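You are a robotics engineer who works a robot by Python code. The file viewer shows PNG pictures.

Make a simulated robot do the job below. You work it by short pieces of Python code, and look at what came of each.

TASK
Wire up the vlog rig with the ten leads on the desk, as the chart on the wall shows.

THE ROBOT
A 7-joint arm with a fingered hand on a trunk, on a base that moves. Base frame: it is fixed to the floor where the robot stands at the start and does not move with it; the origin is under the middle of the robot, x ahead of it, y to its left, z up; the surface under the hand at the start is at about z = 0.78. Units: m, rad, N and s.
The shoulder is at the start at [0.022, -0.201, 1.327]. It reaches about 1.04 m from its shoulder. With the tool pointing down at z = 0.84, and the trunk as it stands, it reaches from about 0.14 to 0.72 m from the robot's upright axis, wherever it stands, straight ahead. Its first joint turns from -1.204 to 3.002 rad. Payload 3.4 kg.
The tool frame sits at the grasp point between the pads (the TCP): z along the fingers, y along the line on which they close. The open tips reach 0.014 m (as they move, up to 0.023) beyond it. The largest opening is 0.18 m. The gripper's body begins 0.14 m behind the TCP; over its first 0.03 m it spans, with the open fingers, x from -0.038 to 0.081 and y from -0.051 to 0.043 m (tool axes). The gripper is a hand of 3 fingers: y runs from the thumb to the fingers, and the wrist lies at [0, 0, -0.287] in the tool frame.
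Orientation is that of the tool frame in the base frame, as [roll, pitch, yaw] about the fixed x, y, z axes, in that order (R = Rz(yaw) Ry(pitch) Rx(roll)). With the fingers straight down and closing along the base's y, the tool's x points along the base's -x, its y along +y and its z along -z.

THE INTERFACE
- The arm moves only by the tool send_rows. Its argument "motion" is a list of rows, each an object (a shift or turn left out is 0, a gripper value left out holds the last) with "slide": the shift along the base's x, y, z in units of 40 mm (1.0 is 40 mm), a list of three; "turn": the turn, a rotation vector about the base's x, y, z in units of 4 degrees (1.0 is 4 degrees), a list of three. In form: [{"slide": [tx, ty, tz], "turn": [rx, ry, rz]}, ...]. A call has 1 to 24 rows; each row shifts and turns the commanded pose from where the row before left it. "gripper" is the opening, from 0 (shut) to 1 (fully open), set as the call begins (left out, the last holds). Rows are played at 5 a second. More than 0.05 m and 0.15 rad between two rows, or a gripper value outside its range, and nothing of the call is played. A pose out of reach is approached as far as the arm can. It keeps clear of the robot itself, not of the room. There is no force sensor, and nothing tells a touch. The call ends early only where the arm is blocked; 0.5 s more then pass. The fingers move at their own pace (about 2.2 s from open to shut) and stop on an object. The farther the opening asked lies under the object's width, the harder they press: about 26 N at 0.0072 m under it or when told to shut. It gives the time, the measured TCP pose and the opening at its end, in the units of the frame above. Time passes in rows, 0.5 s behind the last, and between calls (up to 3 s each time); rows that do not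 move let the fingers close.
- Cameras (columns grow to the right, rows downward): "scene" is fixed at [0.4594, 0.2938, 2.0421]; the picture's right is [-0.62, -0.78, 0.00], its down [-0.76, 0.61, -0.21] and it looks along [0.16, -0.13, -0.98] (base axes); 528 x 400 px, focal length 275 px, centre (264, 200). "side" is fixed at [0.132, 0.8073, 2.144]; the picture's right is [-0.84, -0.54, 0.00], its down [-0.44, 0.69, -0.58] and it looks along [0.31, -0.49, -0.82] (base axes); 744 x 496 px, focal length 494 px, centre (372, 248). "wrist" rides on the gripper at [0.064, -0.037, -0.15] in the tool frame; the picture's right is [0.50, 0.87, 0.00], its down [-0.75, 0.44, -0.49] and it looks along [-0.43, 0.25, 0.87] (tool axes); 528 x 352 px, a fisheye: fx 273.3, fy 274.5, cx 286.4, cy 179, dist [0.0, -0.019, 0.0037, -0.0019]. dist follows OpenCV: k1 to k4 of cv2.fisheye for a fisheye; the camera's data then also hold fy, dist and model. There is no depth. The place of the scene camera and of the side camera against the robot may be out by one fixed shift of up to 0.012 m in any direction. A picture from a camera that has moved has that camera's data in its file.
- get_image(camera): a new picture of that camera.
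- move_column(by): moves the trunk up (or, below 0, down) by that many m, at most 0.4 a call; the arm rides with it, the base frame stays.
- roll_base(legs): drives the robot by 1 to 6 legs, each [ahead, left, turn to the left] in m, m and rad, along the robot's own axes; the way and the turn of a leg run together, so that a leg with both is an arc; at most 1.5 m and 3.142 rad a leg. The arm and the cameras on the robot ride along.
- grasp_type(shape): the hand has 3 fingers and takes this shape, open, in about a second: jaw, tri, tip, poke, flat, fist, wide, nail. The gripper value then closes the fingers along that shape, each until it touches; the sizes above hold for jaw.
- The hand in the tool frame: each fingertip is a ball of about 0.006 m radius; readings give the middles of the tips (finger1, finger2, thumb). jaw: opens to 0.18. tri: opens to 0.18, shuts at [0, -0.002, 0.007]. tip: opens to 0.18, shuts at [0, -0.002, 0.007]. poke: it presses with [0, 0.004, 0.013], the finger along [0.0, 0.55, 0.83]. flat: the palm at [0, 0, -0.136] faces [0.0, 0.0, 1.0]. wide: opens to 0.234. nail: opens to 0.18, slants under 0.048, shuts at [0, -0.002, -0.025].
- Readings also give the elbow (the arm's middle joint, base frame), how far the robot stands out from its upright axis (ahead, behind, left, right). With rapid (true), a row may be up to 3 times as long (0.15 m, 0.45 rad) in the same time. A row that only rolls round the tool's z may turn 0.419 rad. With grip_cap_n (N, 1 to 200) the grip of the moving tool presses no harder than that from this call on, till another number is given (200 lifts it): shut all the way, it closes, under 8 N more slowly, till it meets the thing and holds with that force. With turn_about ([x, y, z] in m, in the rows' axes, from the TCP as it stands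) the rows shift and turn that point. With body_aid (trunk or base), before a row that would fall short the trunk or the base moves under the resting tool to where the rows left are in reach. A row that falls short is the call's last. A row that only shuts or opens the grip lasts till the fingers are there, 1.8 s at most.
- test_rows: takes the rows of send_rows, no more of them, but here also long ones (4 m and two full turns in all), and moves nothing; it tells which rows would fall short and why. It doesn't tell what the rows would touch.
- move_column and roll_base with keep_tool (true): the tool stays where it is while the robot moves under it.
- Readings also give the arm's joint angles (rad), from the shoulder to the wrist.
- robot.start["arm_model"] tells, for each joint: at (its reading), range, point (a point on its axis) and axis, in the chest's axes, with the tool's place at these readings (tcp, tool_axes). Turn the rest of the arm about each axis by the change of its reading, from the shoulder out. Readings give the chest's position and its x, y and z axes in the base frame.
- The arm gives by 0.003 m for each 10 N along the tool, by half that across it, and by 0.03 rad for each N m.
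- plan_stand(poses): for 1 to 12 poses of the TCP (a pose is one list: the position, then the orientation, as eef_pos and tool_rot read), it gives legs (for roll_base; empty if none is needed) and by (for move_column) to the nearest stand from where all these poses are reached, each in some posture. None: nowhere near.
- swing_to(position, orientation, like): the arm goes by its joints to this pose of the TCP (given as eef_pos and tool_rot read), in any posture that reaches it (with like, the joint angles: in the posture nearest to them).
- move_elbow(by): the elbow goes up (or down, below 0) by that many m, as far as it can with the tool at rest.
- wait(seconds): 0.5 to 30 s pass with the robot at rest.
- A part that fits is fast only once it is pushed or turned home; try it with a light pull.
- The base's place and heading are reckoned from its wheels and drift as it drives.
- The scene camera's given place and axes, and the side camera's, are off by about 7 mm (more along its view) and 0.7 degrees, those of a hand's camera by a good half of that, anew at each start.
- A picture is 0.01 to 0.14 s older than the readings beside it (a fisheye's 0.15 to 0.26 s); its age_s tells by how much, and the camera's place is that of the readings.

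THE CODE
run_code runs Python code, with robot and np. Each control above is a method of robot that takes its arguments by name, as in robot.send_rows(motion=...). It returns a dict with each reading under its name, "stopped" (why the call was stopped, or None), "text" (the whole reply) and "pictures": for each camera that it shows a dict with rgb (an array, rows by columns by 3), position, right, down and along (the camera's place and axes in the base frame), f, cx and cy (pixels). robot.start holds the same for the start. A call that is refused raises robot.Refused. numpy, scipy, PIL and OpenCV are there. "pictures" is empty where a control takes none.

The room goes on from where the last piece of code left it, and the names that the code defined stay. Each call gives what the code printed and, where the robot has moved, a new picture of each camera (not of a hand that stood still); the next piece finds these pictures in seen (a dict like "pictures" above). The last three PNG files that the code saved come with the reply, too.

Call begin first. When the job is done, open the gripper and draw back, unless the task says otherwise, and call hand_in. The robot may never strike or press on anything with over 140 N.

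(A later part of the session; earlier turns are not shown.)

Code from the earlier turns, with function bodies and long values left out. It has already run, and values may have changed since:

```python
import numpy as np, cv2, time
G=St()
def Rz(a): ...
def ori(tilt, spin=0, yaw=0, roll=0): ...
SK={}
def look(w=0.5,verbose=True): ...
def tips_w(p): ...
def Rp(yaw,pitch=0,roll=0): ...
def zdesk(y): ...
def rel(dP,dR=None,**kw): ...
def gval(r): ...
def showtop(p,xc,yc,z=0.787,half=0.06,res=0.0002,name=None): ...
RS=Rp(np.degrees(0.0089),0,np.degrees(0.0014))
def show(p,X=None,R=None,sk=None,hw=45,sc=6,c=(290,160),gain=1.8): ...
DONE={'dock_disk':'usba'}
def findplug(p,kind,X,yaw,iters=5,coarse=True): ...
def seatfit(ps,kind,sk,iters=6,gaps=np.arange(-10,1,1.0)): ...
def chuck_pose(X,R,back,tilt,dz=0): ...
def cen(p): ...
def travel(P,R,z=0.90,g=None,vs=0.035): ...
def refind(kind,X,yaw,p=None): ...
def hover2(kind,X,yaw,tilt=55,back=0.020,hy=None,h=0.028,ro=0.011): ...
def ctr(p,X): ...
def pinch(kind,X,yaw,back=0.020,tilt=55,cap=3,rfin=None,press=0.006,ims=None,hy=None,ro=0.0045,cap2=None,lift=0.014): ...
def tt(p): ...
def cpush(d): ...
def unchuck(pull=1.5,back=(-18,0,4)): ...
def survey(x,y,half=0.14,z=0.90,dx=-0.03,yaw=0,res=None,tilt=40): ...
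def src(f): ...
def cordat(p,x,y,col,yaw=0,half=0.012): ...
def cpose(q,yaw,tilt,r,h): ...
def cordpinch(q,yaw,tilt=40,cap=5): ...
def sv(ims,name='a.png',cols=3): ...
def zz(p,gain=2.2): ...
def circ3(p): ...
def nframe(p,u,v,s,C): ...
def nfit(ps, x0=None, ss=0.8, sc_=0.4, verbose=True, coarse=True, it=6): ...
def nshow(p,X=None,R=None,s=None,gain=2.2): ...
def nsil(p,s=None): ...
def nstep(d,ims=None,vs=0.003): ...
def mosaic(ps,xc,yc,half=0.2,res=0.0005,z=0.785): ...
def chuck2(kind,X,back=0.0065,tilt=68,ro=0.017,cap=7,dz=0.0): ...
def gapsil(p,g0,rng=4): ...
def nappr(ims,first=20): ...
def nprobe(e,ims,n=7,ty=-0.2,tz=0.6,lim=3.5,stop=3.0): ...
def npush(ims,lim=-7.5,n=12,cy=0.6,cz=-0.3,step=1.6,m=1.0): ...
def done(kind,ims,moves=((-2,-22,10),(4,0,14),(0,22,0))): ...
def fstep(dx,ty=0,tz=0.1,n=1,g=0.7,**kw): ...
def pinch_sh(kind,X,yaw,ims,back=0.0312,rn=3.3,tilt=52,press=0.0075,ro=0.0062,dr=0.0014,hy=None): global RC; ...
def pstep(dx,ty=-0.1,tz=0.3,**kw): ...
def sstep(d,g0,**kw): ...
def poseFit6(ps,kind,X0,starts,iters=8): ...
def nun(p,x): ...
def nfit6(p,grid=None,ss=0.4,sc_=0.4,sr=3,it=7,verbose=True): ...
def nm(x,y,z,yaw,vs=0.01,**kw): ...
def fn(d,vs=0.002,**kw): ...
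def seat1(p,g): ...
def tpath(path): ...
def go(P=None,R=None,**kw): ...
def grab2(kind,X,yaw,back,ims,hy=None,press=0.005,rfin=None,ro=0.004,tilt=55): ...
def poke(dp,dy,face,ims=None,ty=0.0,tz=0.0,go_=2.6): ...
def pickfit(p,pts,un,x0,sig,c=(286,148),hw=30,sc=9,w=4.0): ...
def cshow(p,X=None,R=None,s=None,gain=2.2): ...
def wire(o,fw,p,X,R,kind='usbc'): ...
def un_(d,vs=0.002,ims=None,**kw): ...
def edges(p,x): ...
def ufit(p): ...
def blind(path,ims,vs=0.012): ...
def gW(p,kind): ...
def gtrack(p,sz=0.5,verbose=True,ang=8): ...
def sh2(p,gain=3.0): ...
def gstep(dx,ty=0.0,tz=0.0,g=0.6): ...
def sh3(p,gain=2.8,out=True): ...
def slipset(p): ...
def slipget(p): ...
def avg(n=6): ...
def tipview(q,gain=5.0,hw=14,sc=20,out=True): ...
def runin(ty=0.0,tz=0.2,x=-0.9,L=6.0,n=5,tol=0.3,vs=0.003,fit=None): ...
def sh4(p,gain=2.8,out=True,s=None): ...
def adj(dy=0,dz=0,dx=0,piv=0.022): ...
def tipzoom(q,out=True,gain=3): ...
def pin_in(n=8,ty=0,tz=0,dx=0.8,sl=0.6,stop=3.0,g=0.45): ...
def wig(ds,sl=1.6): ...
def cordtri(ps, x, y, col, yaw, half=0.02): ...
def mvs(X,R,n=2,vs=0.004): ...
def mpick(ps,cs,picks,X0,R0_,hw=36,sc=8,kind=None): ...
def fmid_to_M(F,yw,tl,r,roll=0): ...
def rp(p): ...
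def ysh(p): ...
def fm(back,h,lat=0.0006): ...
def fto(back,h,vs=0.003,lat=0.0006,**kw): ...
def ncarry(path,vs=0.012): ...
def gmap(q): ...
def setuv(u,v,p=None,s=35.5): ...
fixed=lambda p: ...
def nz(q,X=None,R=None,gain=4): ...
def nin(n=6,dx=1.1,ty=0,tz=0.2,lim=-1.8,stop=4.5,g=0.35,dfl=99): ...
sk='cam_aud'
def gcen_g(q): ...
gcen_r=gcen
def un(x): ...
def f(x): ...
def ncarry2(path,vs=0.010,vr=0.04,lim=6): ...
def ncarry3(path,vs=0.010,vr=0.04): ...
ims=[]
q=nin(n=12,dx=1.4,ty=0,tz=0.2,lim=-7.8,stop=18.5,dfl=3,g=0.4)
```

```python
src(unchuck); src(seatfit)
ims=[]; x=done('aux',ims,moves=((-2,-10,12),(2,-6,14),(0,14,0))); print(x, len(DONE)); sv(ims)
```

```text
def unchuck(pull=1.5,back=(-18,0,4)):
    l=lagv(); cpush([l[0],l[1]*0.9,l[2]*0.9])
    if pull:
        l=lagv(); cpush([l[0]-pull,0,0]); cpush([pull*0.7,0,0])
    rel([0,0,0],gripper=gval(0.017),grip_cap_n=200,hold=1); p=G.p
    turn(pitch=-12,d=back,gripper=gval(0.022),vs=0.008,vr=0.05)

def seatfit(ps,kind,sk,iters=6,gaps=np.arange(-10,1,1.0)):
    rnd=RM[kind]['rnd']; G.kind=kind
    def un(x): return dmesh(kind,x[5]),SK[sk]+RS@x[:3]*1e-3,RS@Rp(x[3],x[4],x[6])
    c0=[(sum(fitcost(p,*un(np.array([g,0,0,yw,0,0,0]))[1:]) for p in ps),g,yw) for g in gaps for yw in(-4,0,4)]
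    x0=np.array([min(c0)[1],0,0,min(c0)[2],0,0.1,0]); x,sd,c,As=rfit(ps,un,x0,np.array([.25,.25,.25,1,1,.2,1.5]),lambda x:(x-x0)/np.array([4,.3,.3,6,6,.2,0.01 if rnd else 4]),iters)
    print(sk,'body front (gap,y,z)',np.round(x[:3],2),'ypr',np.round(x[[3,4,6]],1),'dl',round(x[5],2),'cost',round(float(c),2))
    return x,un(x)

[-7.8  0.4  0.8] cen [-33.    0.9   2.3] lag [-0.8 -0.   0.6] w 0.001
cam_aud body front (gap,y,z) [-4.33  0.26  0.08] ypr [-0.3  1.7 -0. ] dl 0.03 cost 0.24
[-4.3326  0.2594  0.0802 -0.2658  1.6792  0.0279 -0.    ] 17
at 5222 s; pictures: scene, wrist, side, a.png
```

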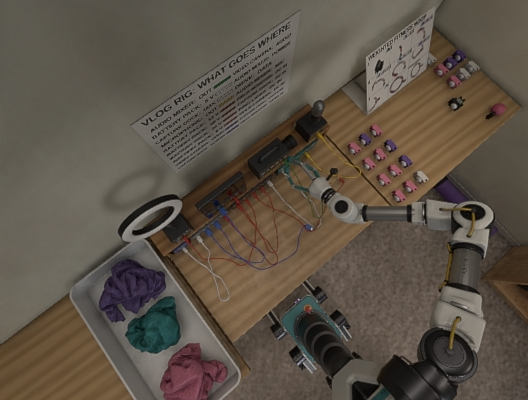

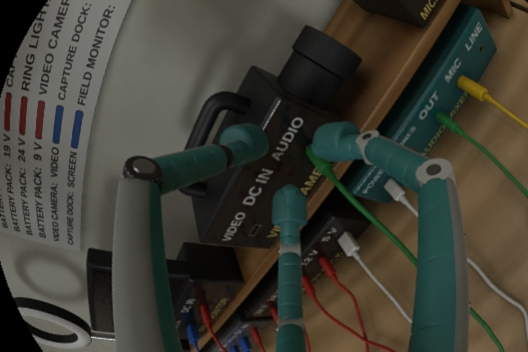

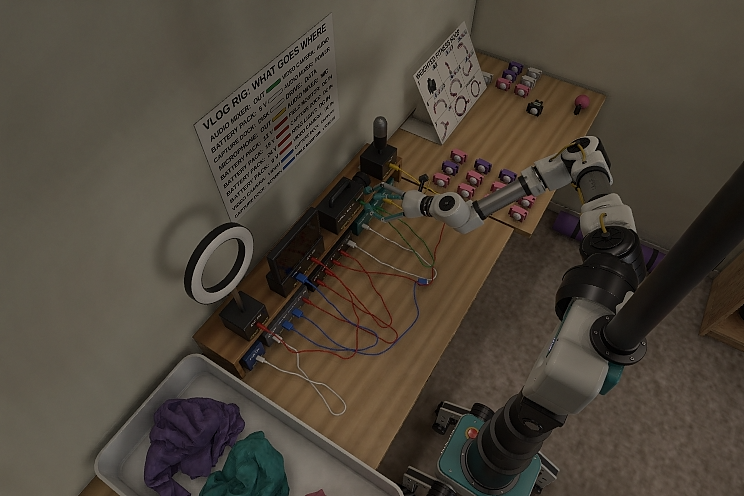

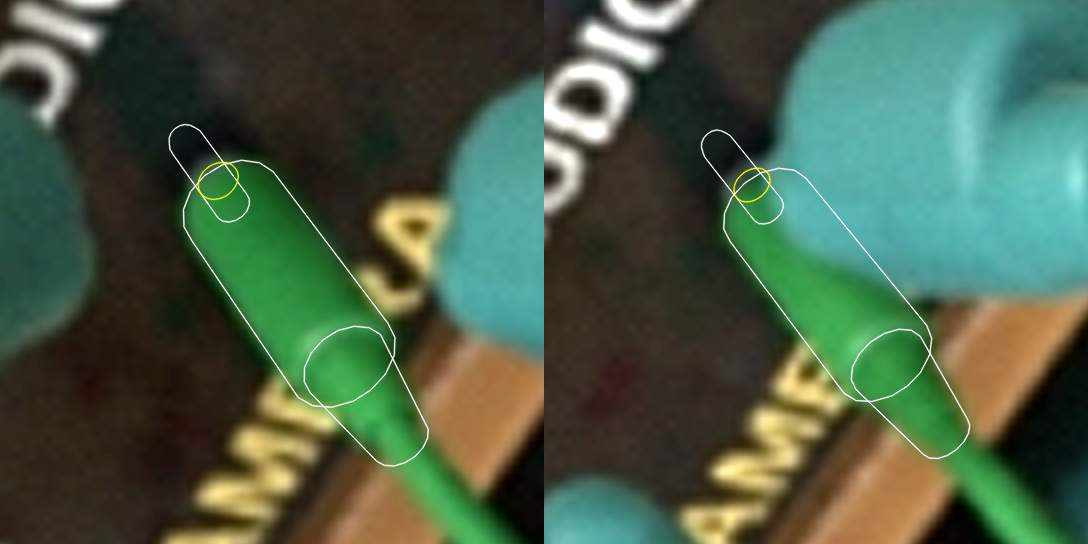

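```python
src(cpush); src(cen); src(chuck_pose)
X0=SK[sk]+RS@np.array([-4.3,0.1,0])*1e-3
P,Rt=chuck_pose(X0,RS,0.0256+0.0055,70,-0.003); p=G.p; print(np.round((P-p['Pt'])*1e3,1))
rel(P+[0,0,0.016]-p['Pt'],Rt@p['Rt'].T,vs=0.008,vr=0.05,gripper=gval(0.016)); look(0.5,False)
ims=[]; p=chuck2('aux',X0,back=0.0055,dz=-0.003,tilt=70,ro=0.016); ims.append(nshow(p,X0,RS,sk,gain=3))
p=npush(ims,lim=-8.5,n=10,cy=0.4,cz=0.3,step=1.6); sv([ims[0],ims[len(ims)//2],ims[-1]])
```

```text
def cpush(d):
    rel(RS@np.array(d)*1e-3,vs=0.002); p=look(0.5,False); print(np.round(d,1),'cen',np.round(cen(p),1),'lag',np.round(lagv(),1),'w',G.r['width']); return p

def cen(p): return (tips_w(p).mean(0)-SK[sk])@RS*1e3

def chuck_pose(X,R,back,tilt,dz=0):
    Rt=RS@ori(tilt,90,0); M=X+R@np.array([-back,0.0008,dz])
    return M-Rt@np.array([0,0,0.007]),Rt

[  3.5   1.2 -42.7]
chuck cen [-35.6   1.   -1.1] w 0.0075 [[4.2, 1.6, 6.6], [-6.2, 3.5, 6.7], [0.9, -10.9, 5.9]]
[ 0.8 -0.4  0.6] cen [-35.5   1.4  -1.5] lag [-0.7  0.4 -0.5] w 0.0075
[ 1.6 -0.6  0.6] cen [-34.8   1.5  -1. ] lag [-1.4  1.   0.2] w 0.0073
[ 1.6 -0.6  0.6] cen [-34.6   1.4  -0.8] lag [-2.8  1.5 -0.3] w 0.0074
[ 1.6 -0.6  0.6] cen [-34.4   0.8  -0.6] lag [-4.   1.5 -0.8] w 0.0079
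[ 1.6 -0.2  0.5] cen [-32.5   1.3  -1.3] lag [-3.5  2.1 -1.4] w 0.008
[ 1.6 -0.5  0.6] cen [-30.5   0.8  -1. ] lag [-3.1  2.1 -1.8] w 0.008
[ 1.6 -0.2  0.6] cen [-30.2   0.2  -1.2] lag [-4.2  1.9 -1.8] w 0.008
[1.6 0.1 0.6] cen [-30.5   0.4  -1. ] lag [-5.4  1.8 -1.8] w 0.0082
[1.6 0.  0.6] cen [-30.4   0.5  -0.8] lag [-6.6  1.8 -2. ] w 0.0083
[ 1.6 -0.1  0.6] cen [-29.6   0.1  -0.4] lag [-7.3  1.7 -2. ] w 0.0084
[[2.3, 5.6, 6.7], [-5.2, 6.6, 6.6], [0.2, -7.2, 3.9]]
at 5239 s; pictures: scene, wrist, side, a.png
```

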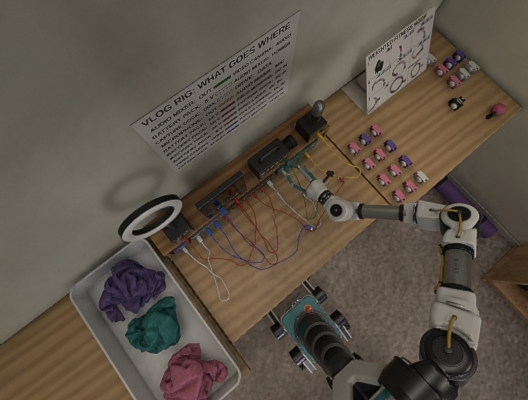

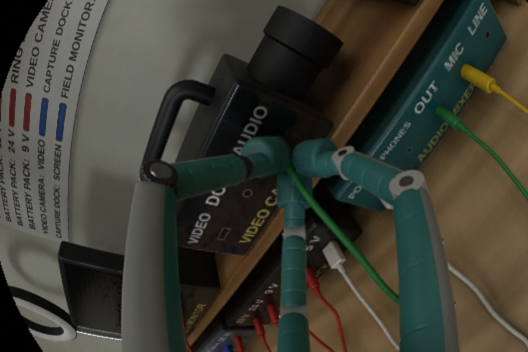

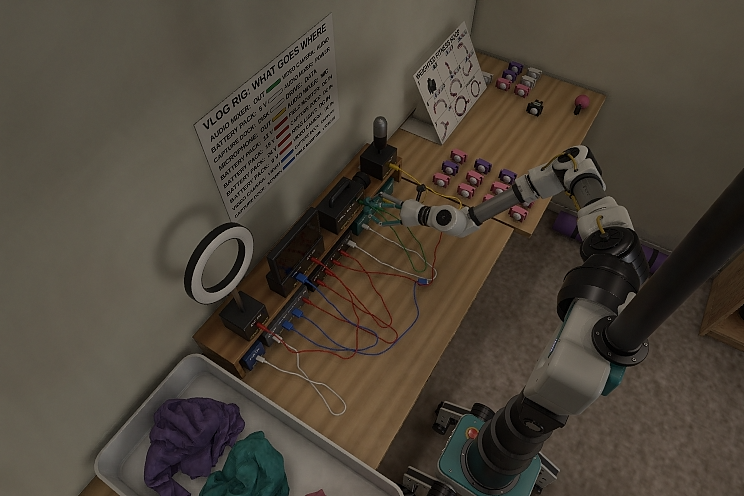

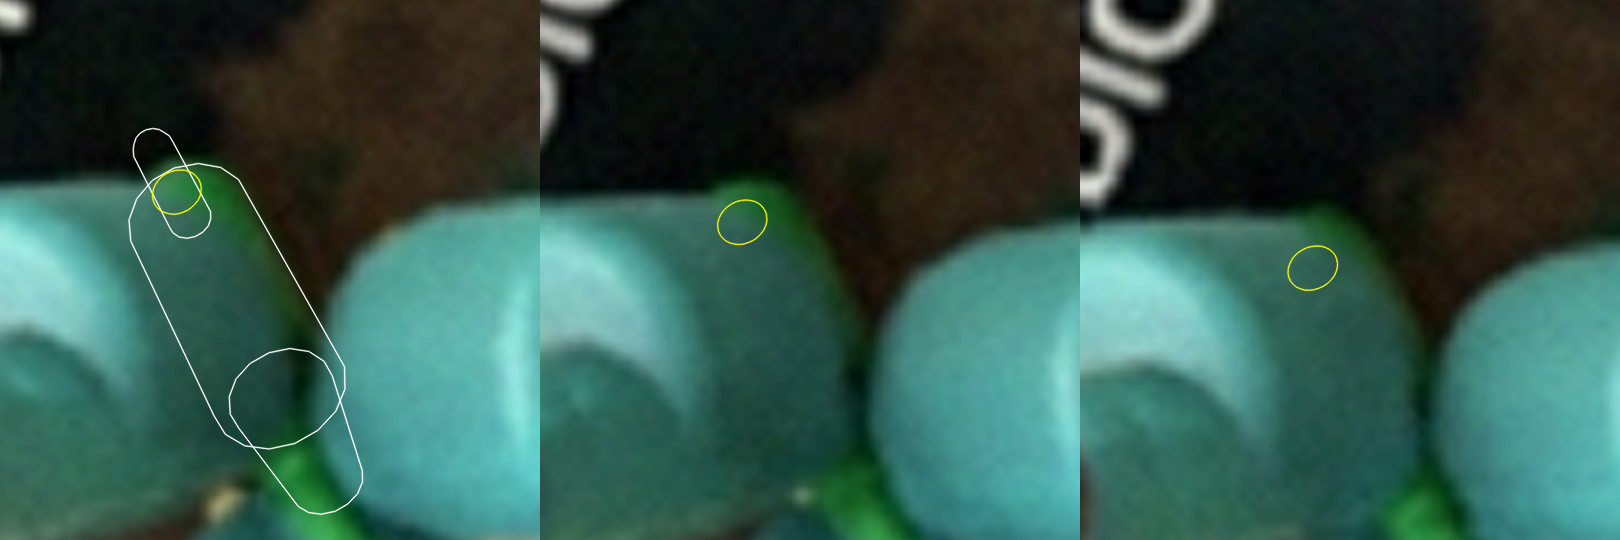

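```python
ims=[]; x=done('aux',ims,moves=((-2,-10,12),(2,-6,14),(0,14,0))); print(x, len(DONE)); sv(ims)
```

```text
[-7.3  1.5 -1.8] cen [-30.1   0.4  -0.7] lag [-1.5  0.7 -1. ] w 0.0078
cam_aud body front (gap,y,z) [-0.53  0.4   0.1 ] ypr [ 0.6 -1.4  0. ] dl 0.04 cost 0.2
[-0.5349  0.3968  0.1005  0.557  -1.4157  0.0449  0.    ] 18
at 5248 s; pictures: scene, wrist, side, a.png
```

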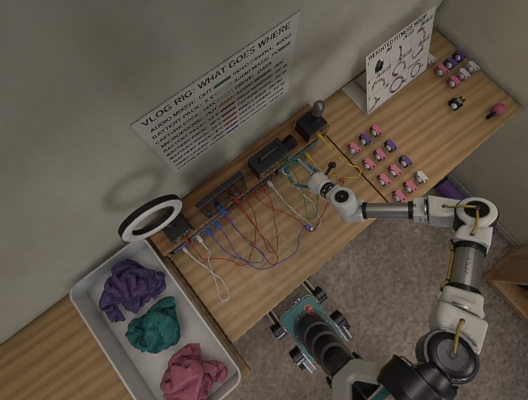

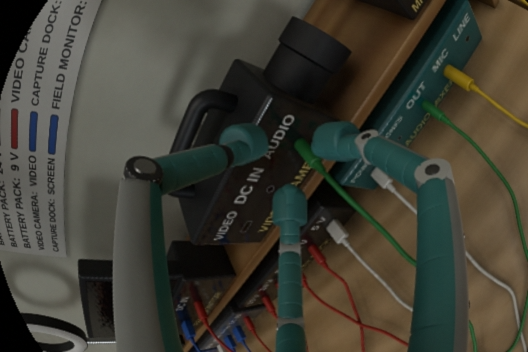

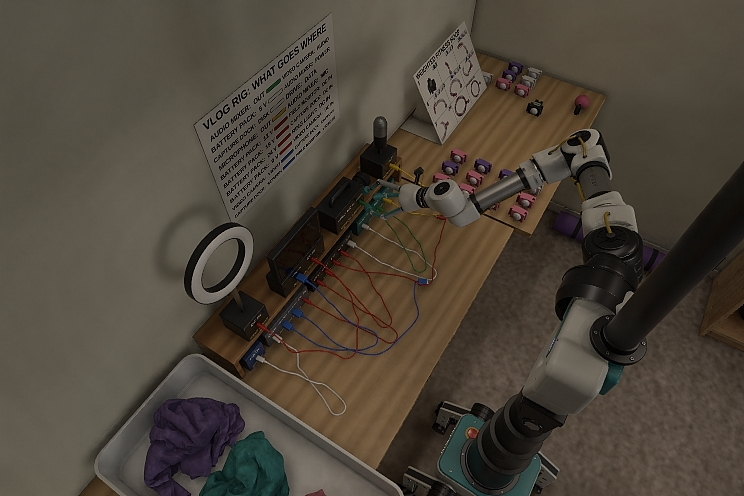

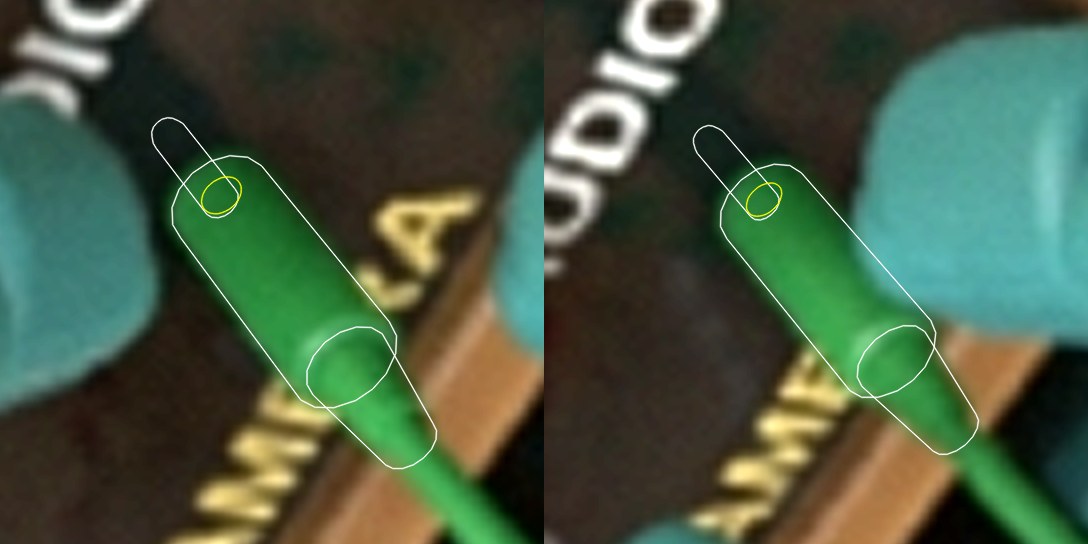

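```python
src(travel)
rel([-0.06,0,0.01],vs=0.02); look(0.5,False)
o1=survey(0.50,-0.08,half=0.192,z=0.97,res=0.0004); p3=G.p; print(G.r['joint angles'])
o2=survey(0.52,-0.22,half=0.144,z=0.92,res=0.0003,yaw=-10); p4=G.p; print(G.r['joint angles'])
sv([o1,o2],cols=2)
```

```text
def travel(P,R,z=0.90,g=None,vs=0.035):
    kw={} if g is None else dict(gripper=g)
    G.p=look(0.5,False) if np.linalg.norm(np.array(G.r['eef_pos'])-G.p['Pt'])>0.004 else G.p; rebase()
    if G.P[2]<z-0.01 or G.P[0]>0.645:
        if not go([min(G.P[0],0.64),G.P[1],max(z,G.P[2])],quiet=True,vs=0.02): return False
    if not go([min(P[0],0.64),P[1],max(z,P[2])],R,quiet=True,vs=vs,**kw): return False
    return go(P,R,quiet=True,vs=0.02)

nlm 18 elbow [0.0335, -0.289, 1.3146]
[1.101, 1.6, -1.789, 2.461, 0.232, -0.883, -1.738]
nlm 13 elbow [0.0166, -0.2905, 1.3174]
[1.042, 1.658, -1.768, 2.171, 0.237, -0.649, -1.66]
at 5255 s; pictures: scene, wrist, side, a.png
```

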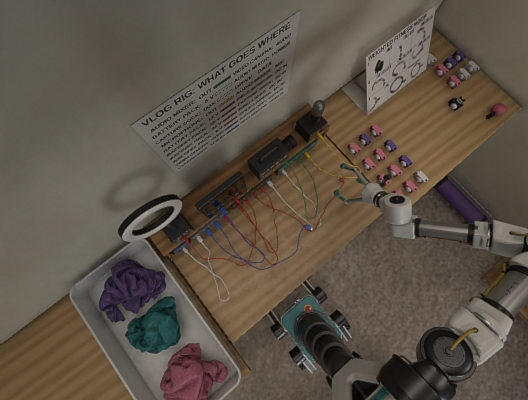

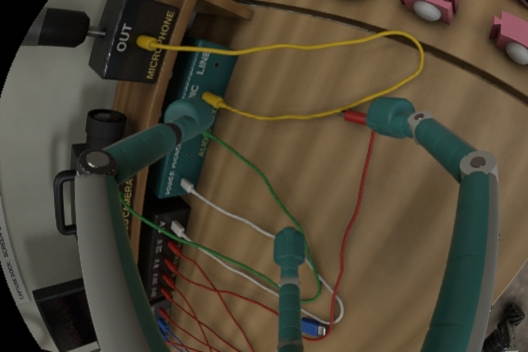

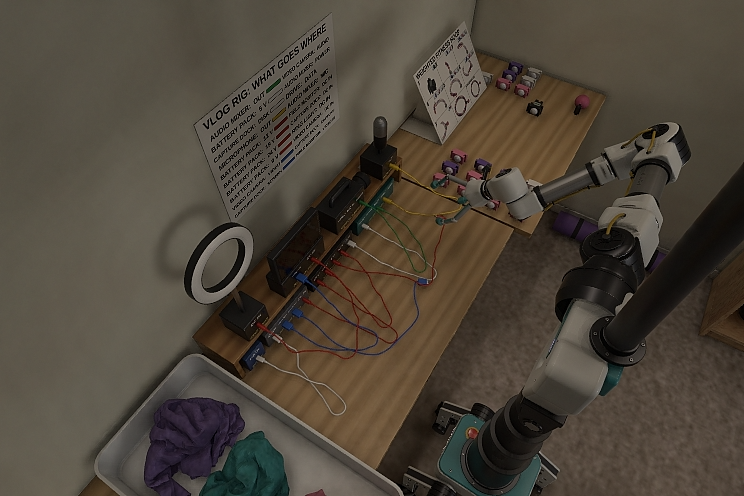

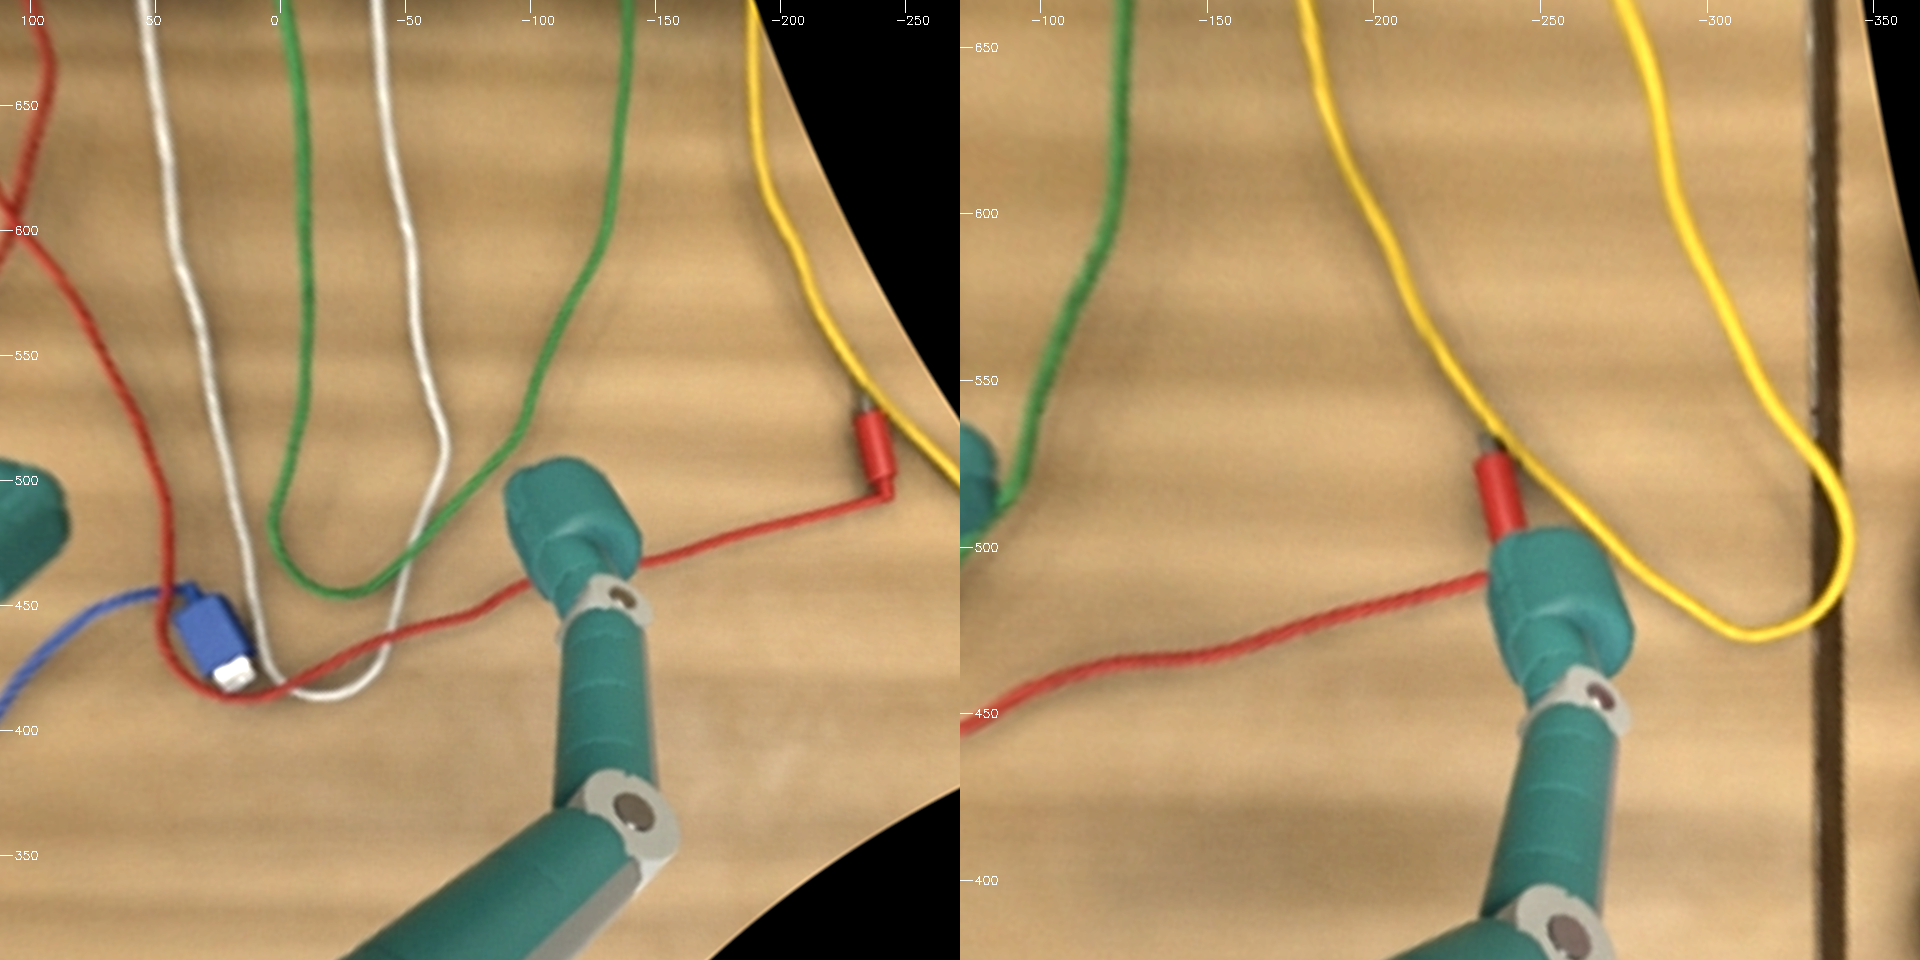

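```python
G.kind='dc'; sk='cam_dc'; gcen=gcen_r
travel([0.49,-0.215,0.85],ori(42,90,-40),z=0.90,g=gval(0.03)); pa=look(0.5,False)
P,Rt=cpose(np.array([0.489,-0.224]),-72,42,0.012,0.035); rel(P-pa['Pt'],Rt@pa['Rt'].T,vs=0.012,vr=0.06); pb=look(0.5,False); print(G.r['joint angles'],pa['nlm'],pb['nlm'])
ps=[pa,pb]
Xp,Rq=poseFit6(ps,'dc',np.array([0.528,-0.236,0.787]),[(dx,dy,0,yy,0) for dx in (-3,0,3) for dy in (-3,0,3) for yy in (8,13,18)])
qg=cordat(pb,0.489,-0.224,'red',-76)
sv([showtop(pa,0.51,-0.23,half=0.064,res=0.0002,z=0.785),showtop(pb,0.51,-0.23,half=0.064,res=0.0002,z=0.785),show(pb,Xp,Rq,c=ctr(pb,Xp-Rq[:,0]*0.02),hw=40,sc=8,gain=2.2)])
```

```text
[0.981, 1.127, -1.73, 1.895, 0.464, -1.522, -0.768] 12 5
front [ 525.5 -234.7  787.6] h 6.7 ypr [14.1  3.3 -4.8] dl -0.03 cost 0.23
cord off [0.2 0.7 1.1]
at 5262 s; pictures: scene, wrist, side, a.png
```

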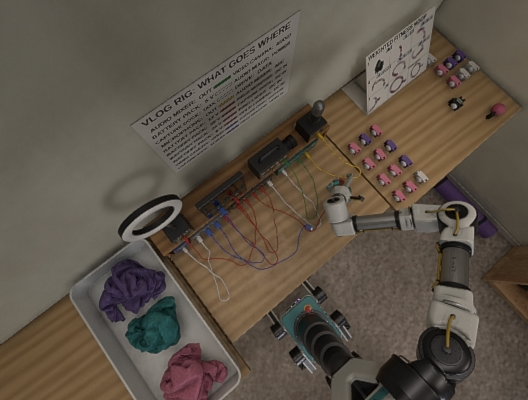

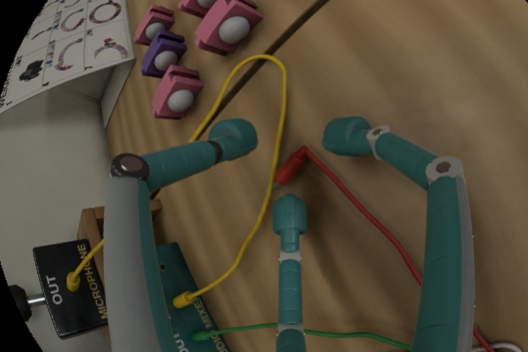

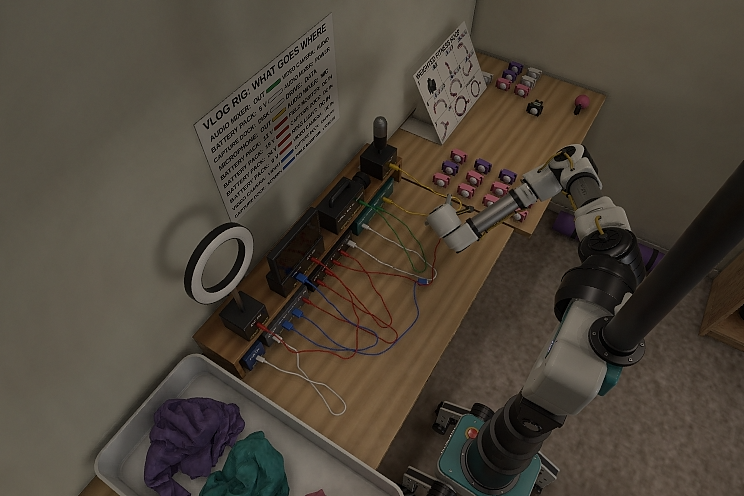

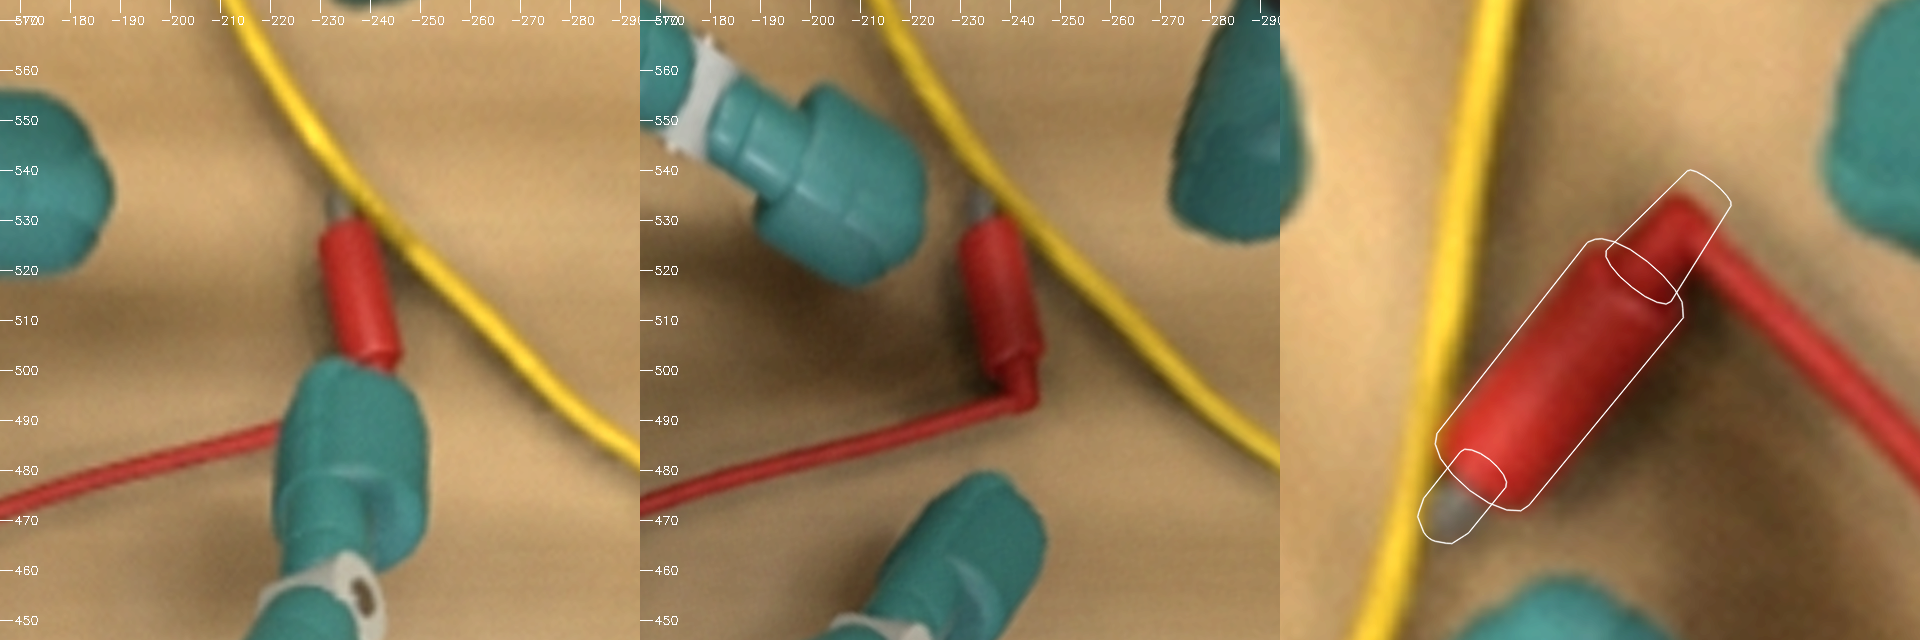

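```python
qg=np.array([0.4892,-0.222,0.784]); zd=zdesk(-0.22)
p=cordpinch(qg,-74,tilt=42); ims=[show(p,Xp,Rq,c=(286,150),hw=53,sc=6,gain=2.2)]
rel([0,0.002,0.009],vs=0.004); p=look(0.5,False); print(np.round(tips_w(p)*1e3,1),G.r['width'],p['nlm']); ims.append(show(p,Xp,Rq,c=(286,150),hw=53,sc=6,gain=2.2))
rel([0.002,0.014,0.001],vs=0.004); p=look(0.5,False); print(np.round(tips_w(p)*1e3,1),G.r['width']); ims.append(show(p,Xp,Rq,c=(286,150),hw=53,sc=6,gain=2.2))
sv(ims)
```

```text
cordpinch w 0.0 [[-5.8, -3.5, 5.2], [4.4, -1.3, 6.1], [1.5, -7.9, 10.1]]
[[ 483.8 -226.2  794.5]
 [ 494.  -224.   795.4]
 [ 491.4 -229.   799.8]] 0.0 6
[[ 485.9 -211.2  795.3]
 [ 496.1 -208.9  796.1]
 [ 493.5 -213.9  800.5]] 0.0
at 5274 s; pictures: scene, wrist, side, a.png
```

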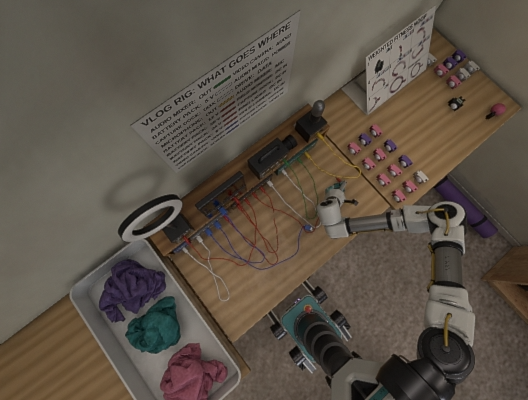

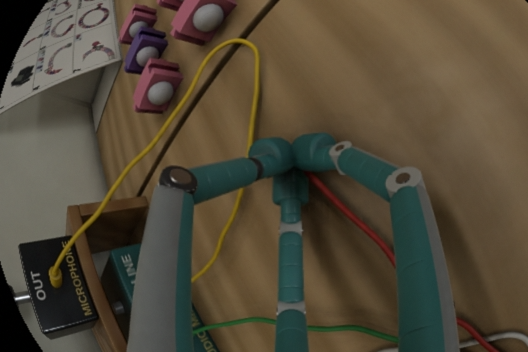

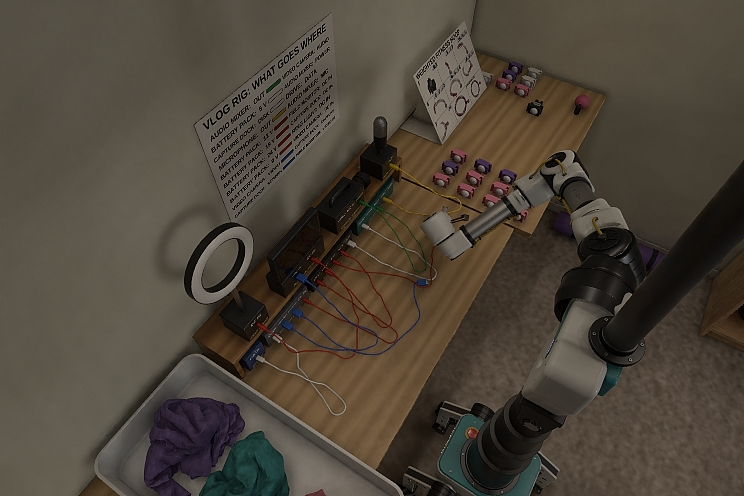

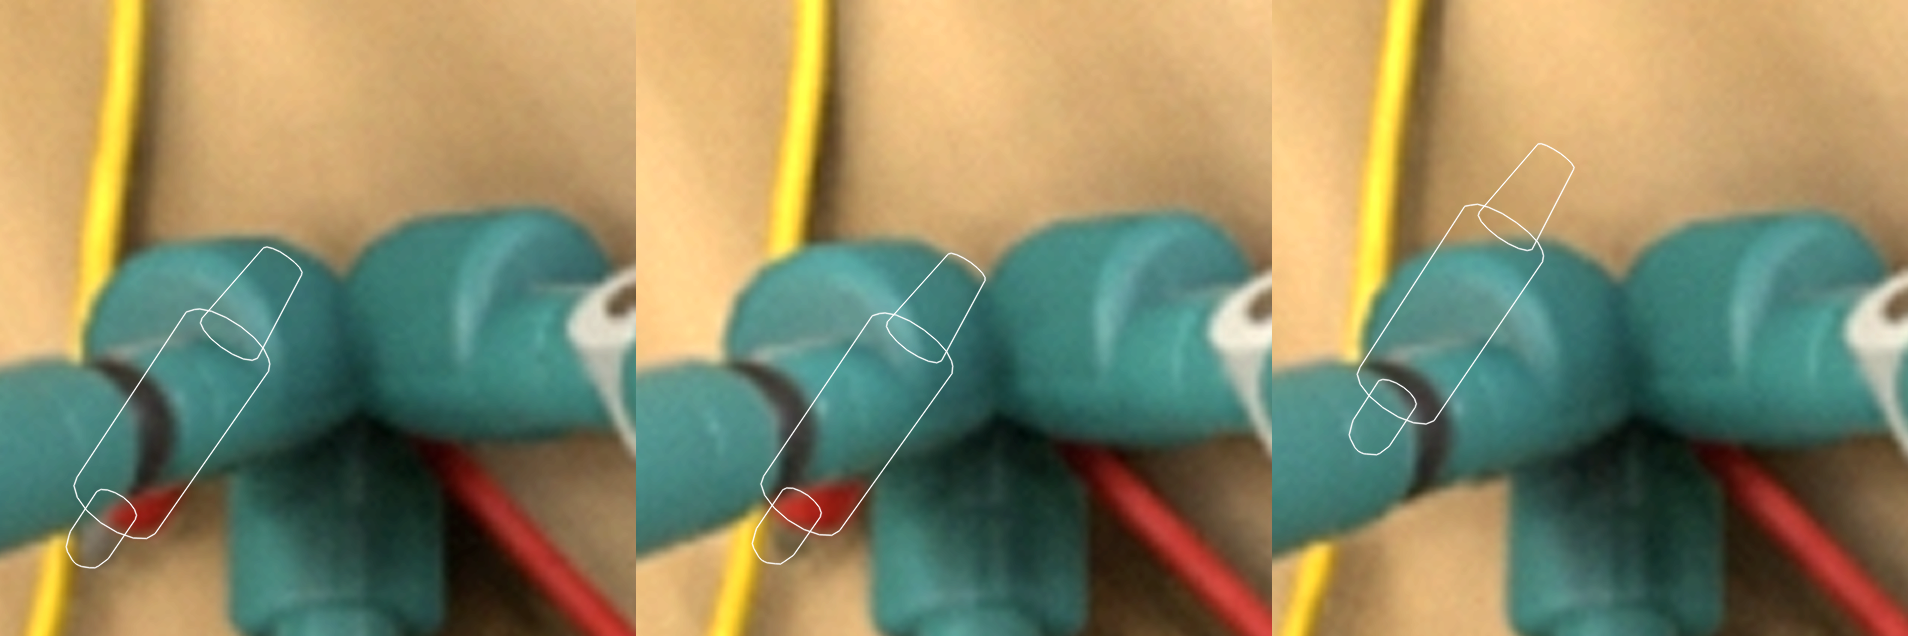

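```python
ims=[]
for d_,r2 in (([0.004,0.016,0],6),([0.004,0.016,0],6)):
    rel(d_,Rz(r2),vs=0.004,vr=0.03); p=look(0.5,False); print(np.round(tips_w(p)*1e3,1).tolist(),G.r['width']); ims.append(show(p,Xp,Rq,c=(286,150),hw=53,sc=6,gain=2.2))
rel([0,0,-0.008],vs=0.003); rel([0,0,0],gripper=gval(0.013),hold=3,grip_cap_n=5); rel([0,0,0.015],vs=0.006,gripper=gval(0.03),grip_cap_n=200); pa=look(0.5,False)
rel([0.012,-0.018,0.012],Rz(10),vs=0.008,vr=0.05); pb=look(0.5,False)
ims+=[showtop(q,0.51,-0.21,half=0.0636,res=0.0002,z=0.786) for q in (pa,pb)]
sv(ims)
```

```text
[[490.8, -195.1, 795.7], [500.7, -191.8, 796.6], [498.6, -196.9, 801.0]] 0.0
[[494.4, -179.5, 795.6], [503.9, -175.2, 796.5], [502.4, -180.5, 800.9]] 0.0
at 5284 s; pictures: scene, wrist, side, a.png
```

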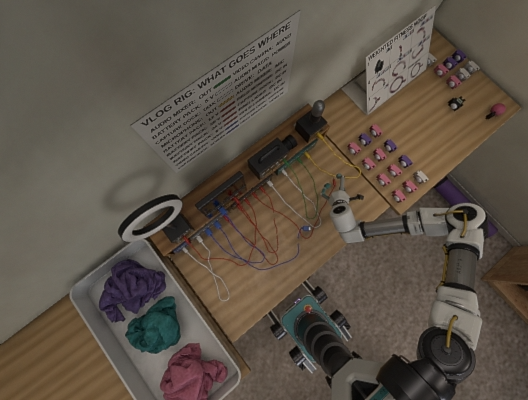

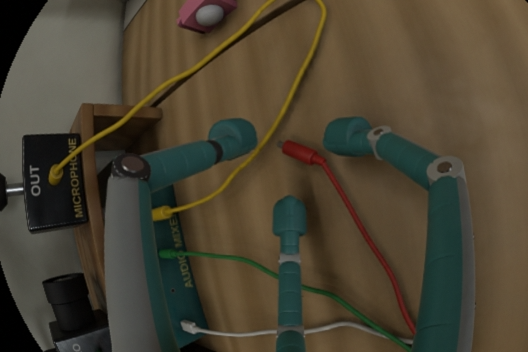

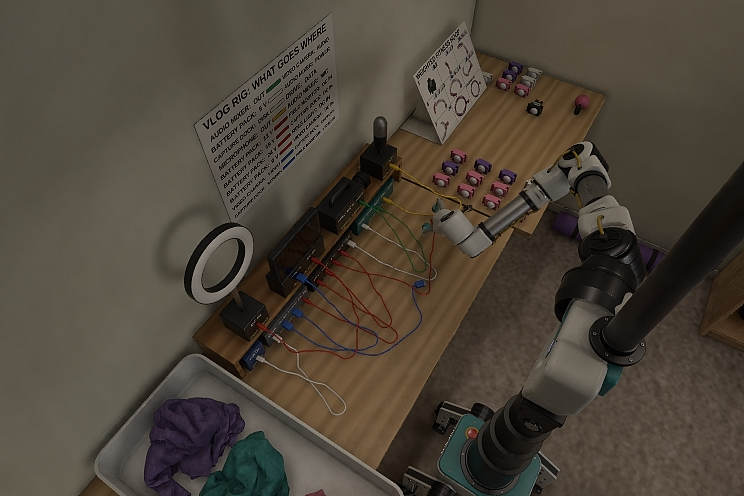

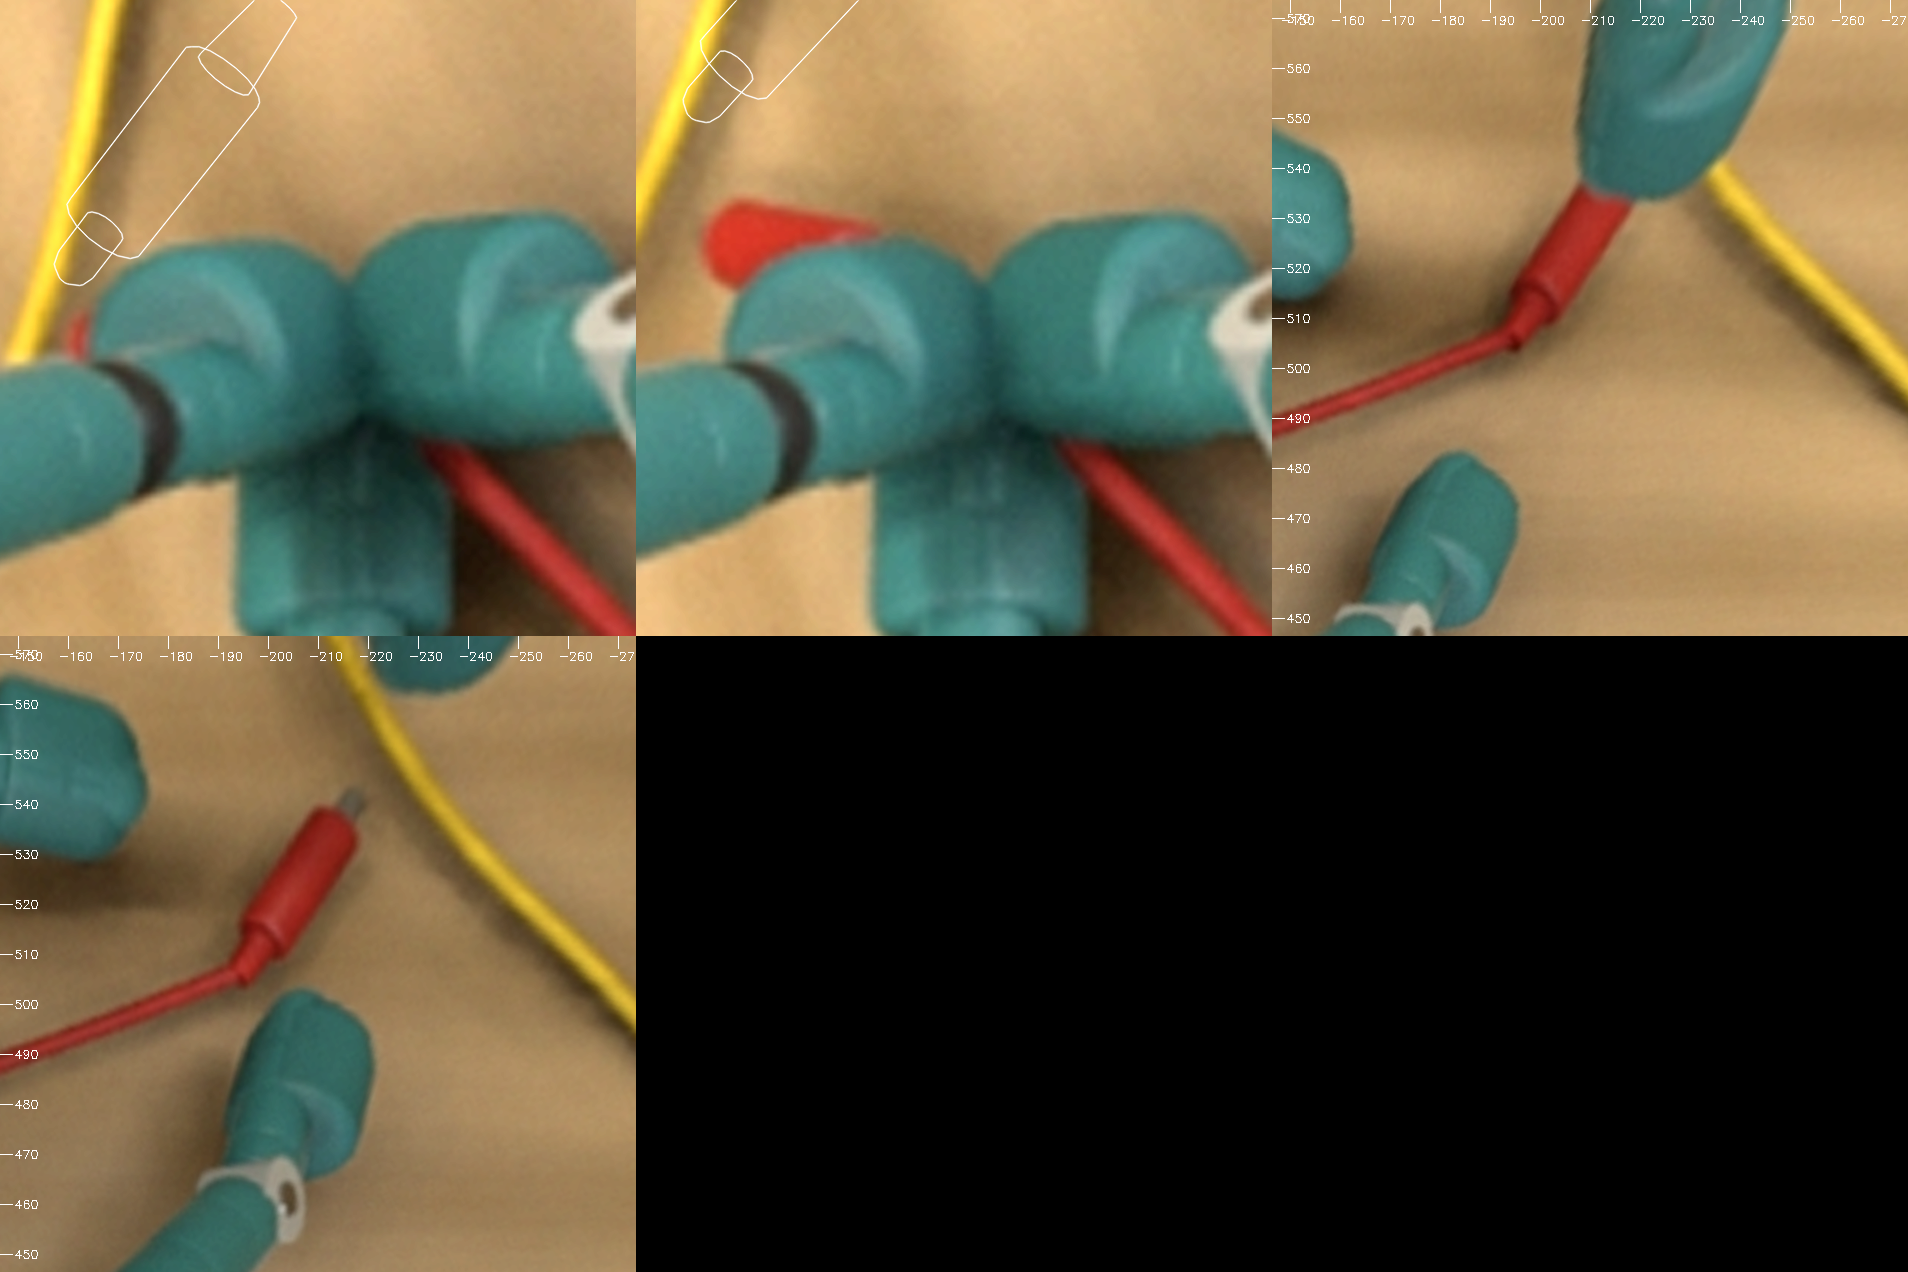

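```python
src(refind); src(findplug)
X,yaw=hover2('dc',np.array([0.535,-0.213,0.787]),-33,tilt=46,back=0.016); print(X,yaw,G.p['nlm'])
ims=[show(G.p,X,Rp(yaw))]
Xf,Rf=pinch('dc',X,yaw,back=0.017,tilt=46,cap=3,press=0.006,ims=ims,lift=0); print(tt(G.p))
rel([0,0,0.011],vs=0.004); p=look(0.5,False); print(tt(p),G.r['width'],np.round((tips_w(p)[:,2]-zd)*1e3,1)); ims.append(show(p,*fixed(p)))
sv(ims,cols=2)
```

```text
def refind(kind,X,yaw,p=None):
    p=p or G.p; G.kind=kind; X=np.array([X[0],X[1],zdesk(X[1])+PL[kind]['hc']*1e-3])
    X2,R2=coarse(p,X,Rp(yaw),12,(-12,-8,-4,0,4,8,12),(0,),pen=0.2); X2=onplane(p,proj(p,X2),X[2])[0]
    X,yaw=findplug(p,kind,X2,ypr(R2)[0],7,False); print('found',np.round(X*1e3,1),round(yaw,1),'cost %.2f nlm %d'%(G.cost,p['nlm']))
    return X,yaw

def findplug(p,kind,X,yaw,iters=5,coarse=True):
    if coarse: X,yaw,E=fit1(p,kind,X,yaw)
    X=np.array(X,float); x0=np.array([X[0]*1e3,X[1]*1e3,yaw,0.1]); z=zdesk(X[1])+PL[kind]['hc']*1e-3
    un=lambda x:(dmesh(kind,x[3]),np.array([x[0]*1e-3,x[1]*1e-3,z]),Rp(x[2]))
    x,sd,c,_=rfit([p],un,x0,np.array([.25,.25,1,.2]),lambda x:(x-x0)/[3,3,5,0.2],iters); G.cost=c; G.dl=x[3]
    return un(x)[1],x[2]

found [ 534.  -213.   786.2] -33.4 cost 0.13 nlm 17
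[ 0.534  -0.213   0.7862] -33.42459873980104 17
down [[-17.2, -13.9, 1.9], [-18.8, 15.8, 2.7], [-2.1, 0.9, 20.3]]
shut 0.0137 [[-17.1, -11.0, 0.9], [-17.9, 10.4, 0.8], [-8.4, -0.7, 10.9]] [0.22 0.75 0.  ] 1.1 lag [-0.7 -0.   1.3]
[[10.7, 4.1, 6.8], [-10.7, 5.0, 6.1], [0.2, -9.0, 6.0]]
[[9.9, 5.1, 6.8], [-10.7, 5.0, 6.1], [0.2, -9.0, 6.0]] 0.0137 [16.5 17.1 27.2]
at 5297 s; pictures: scene, wrist, side, a.png
```

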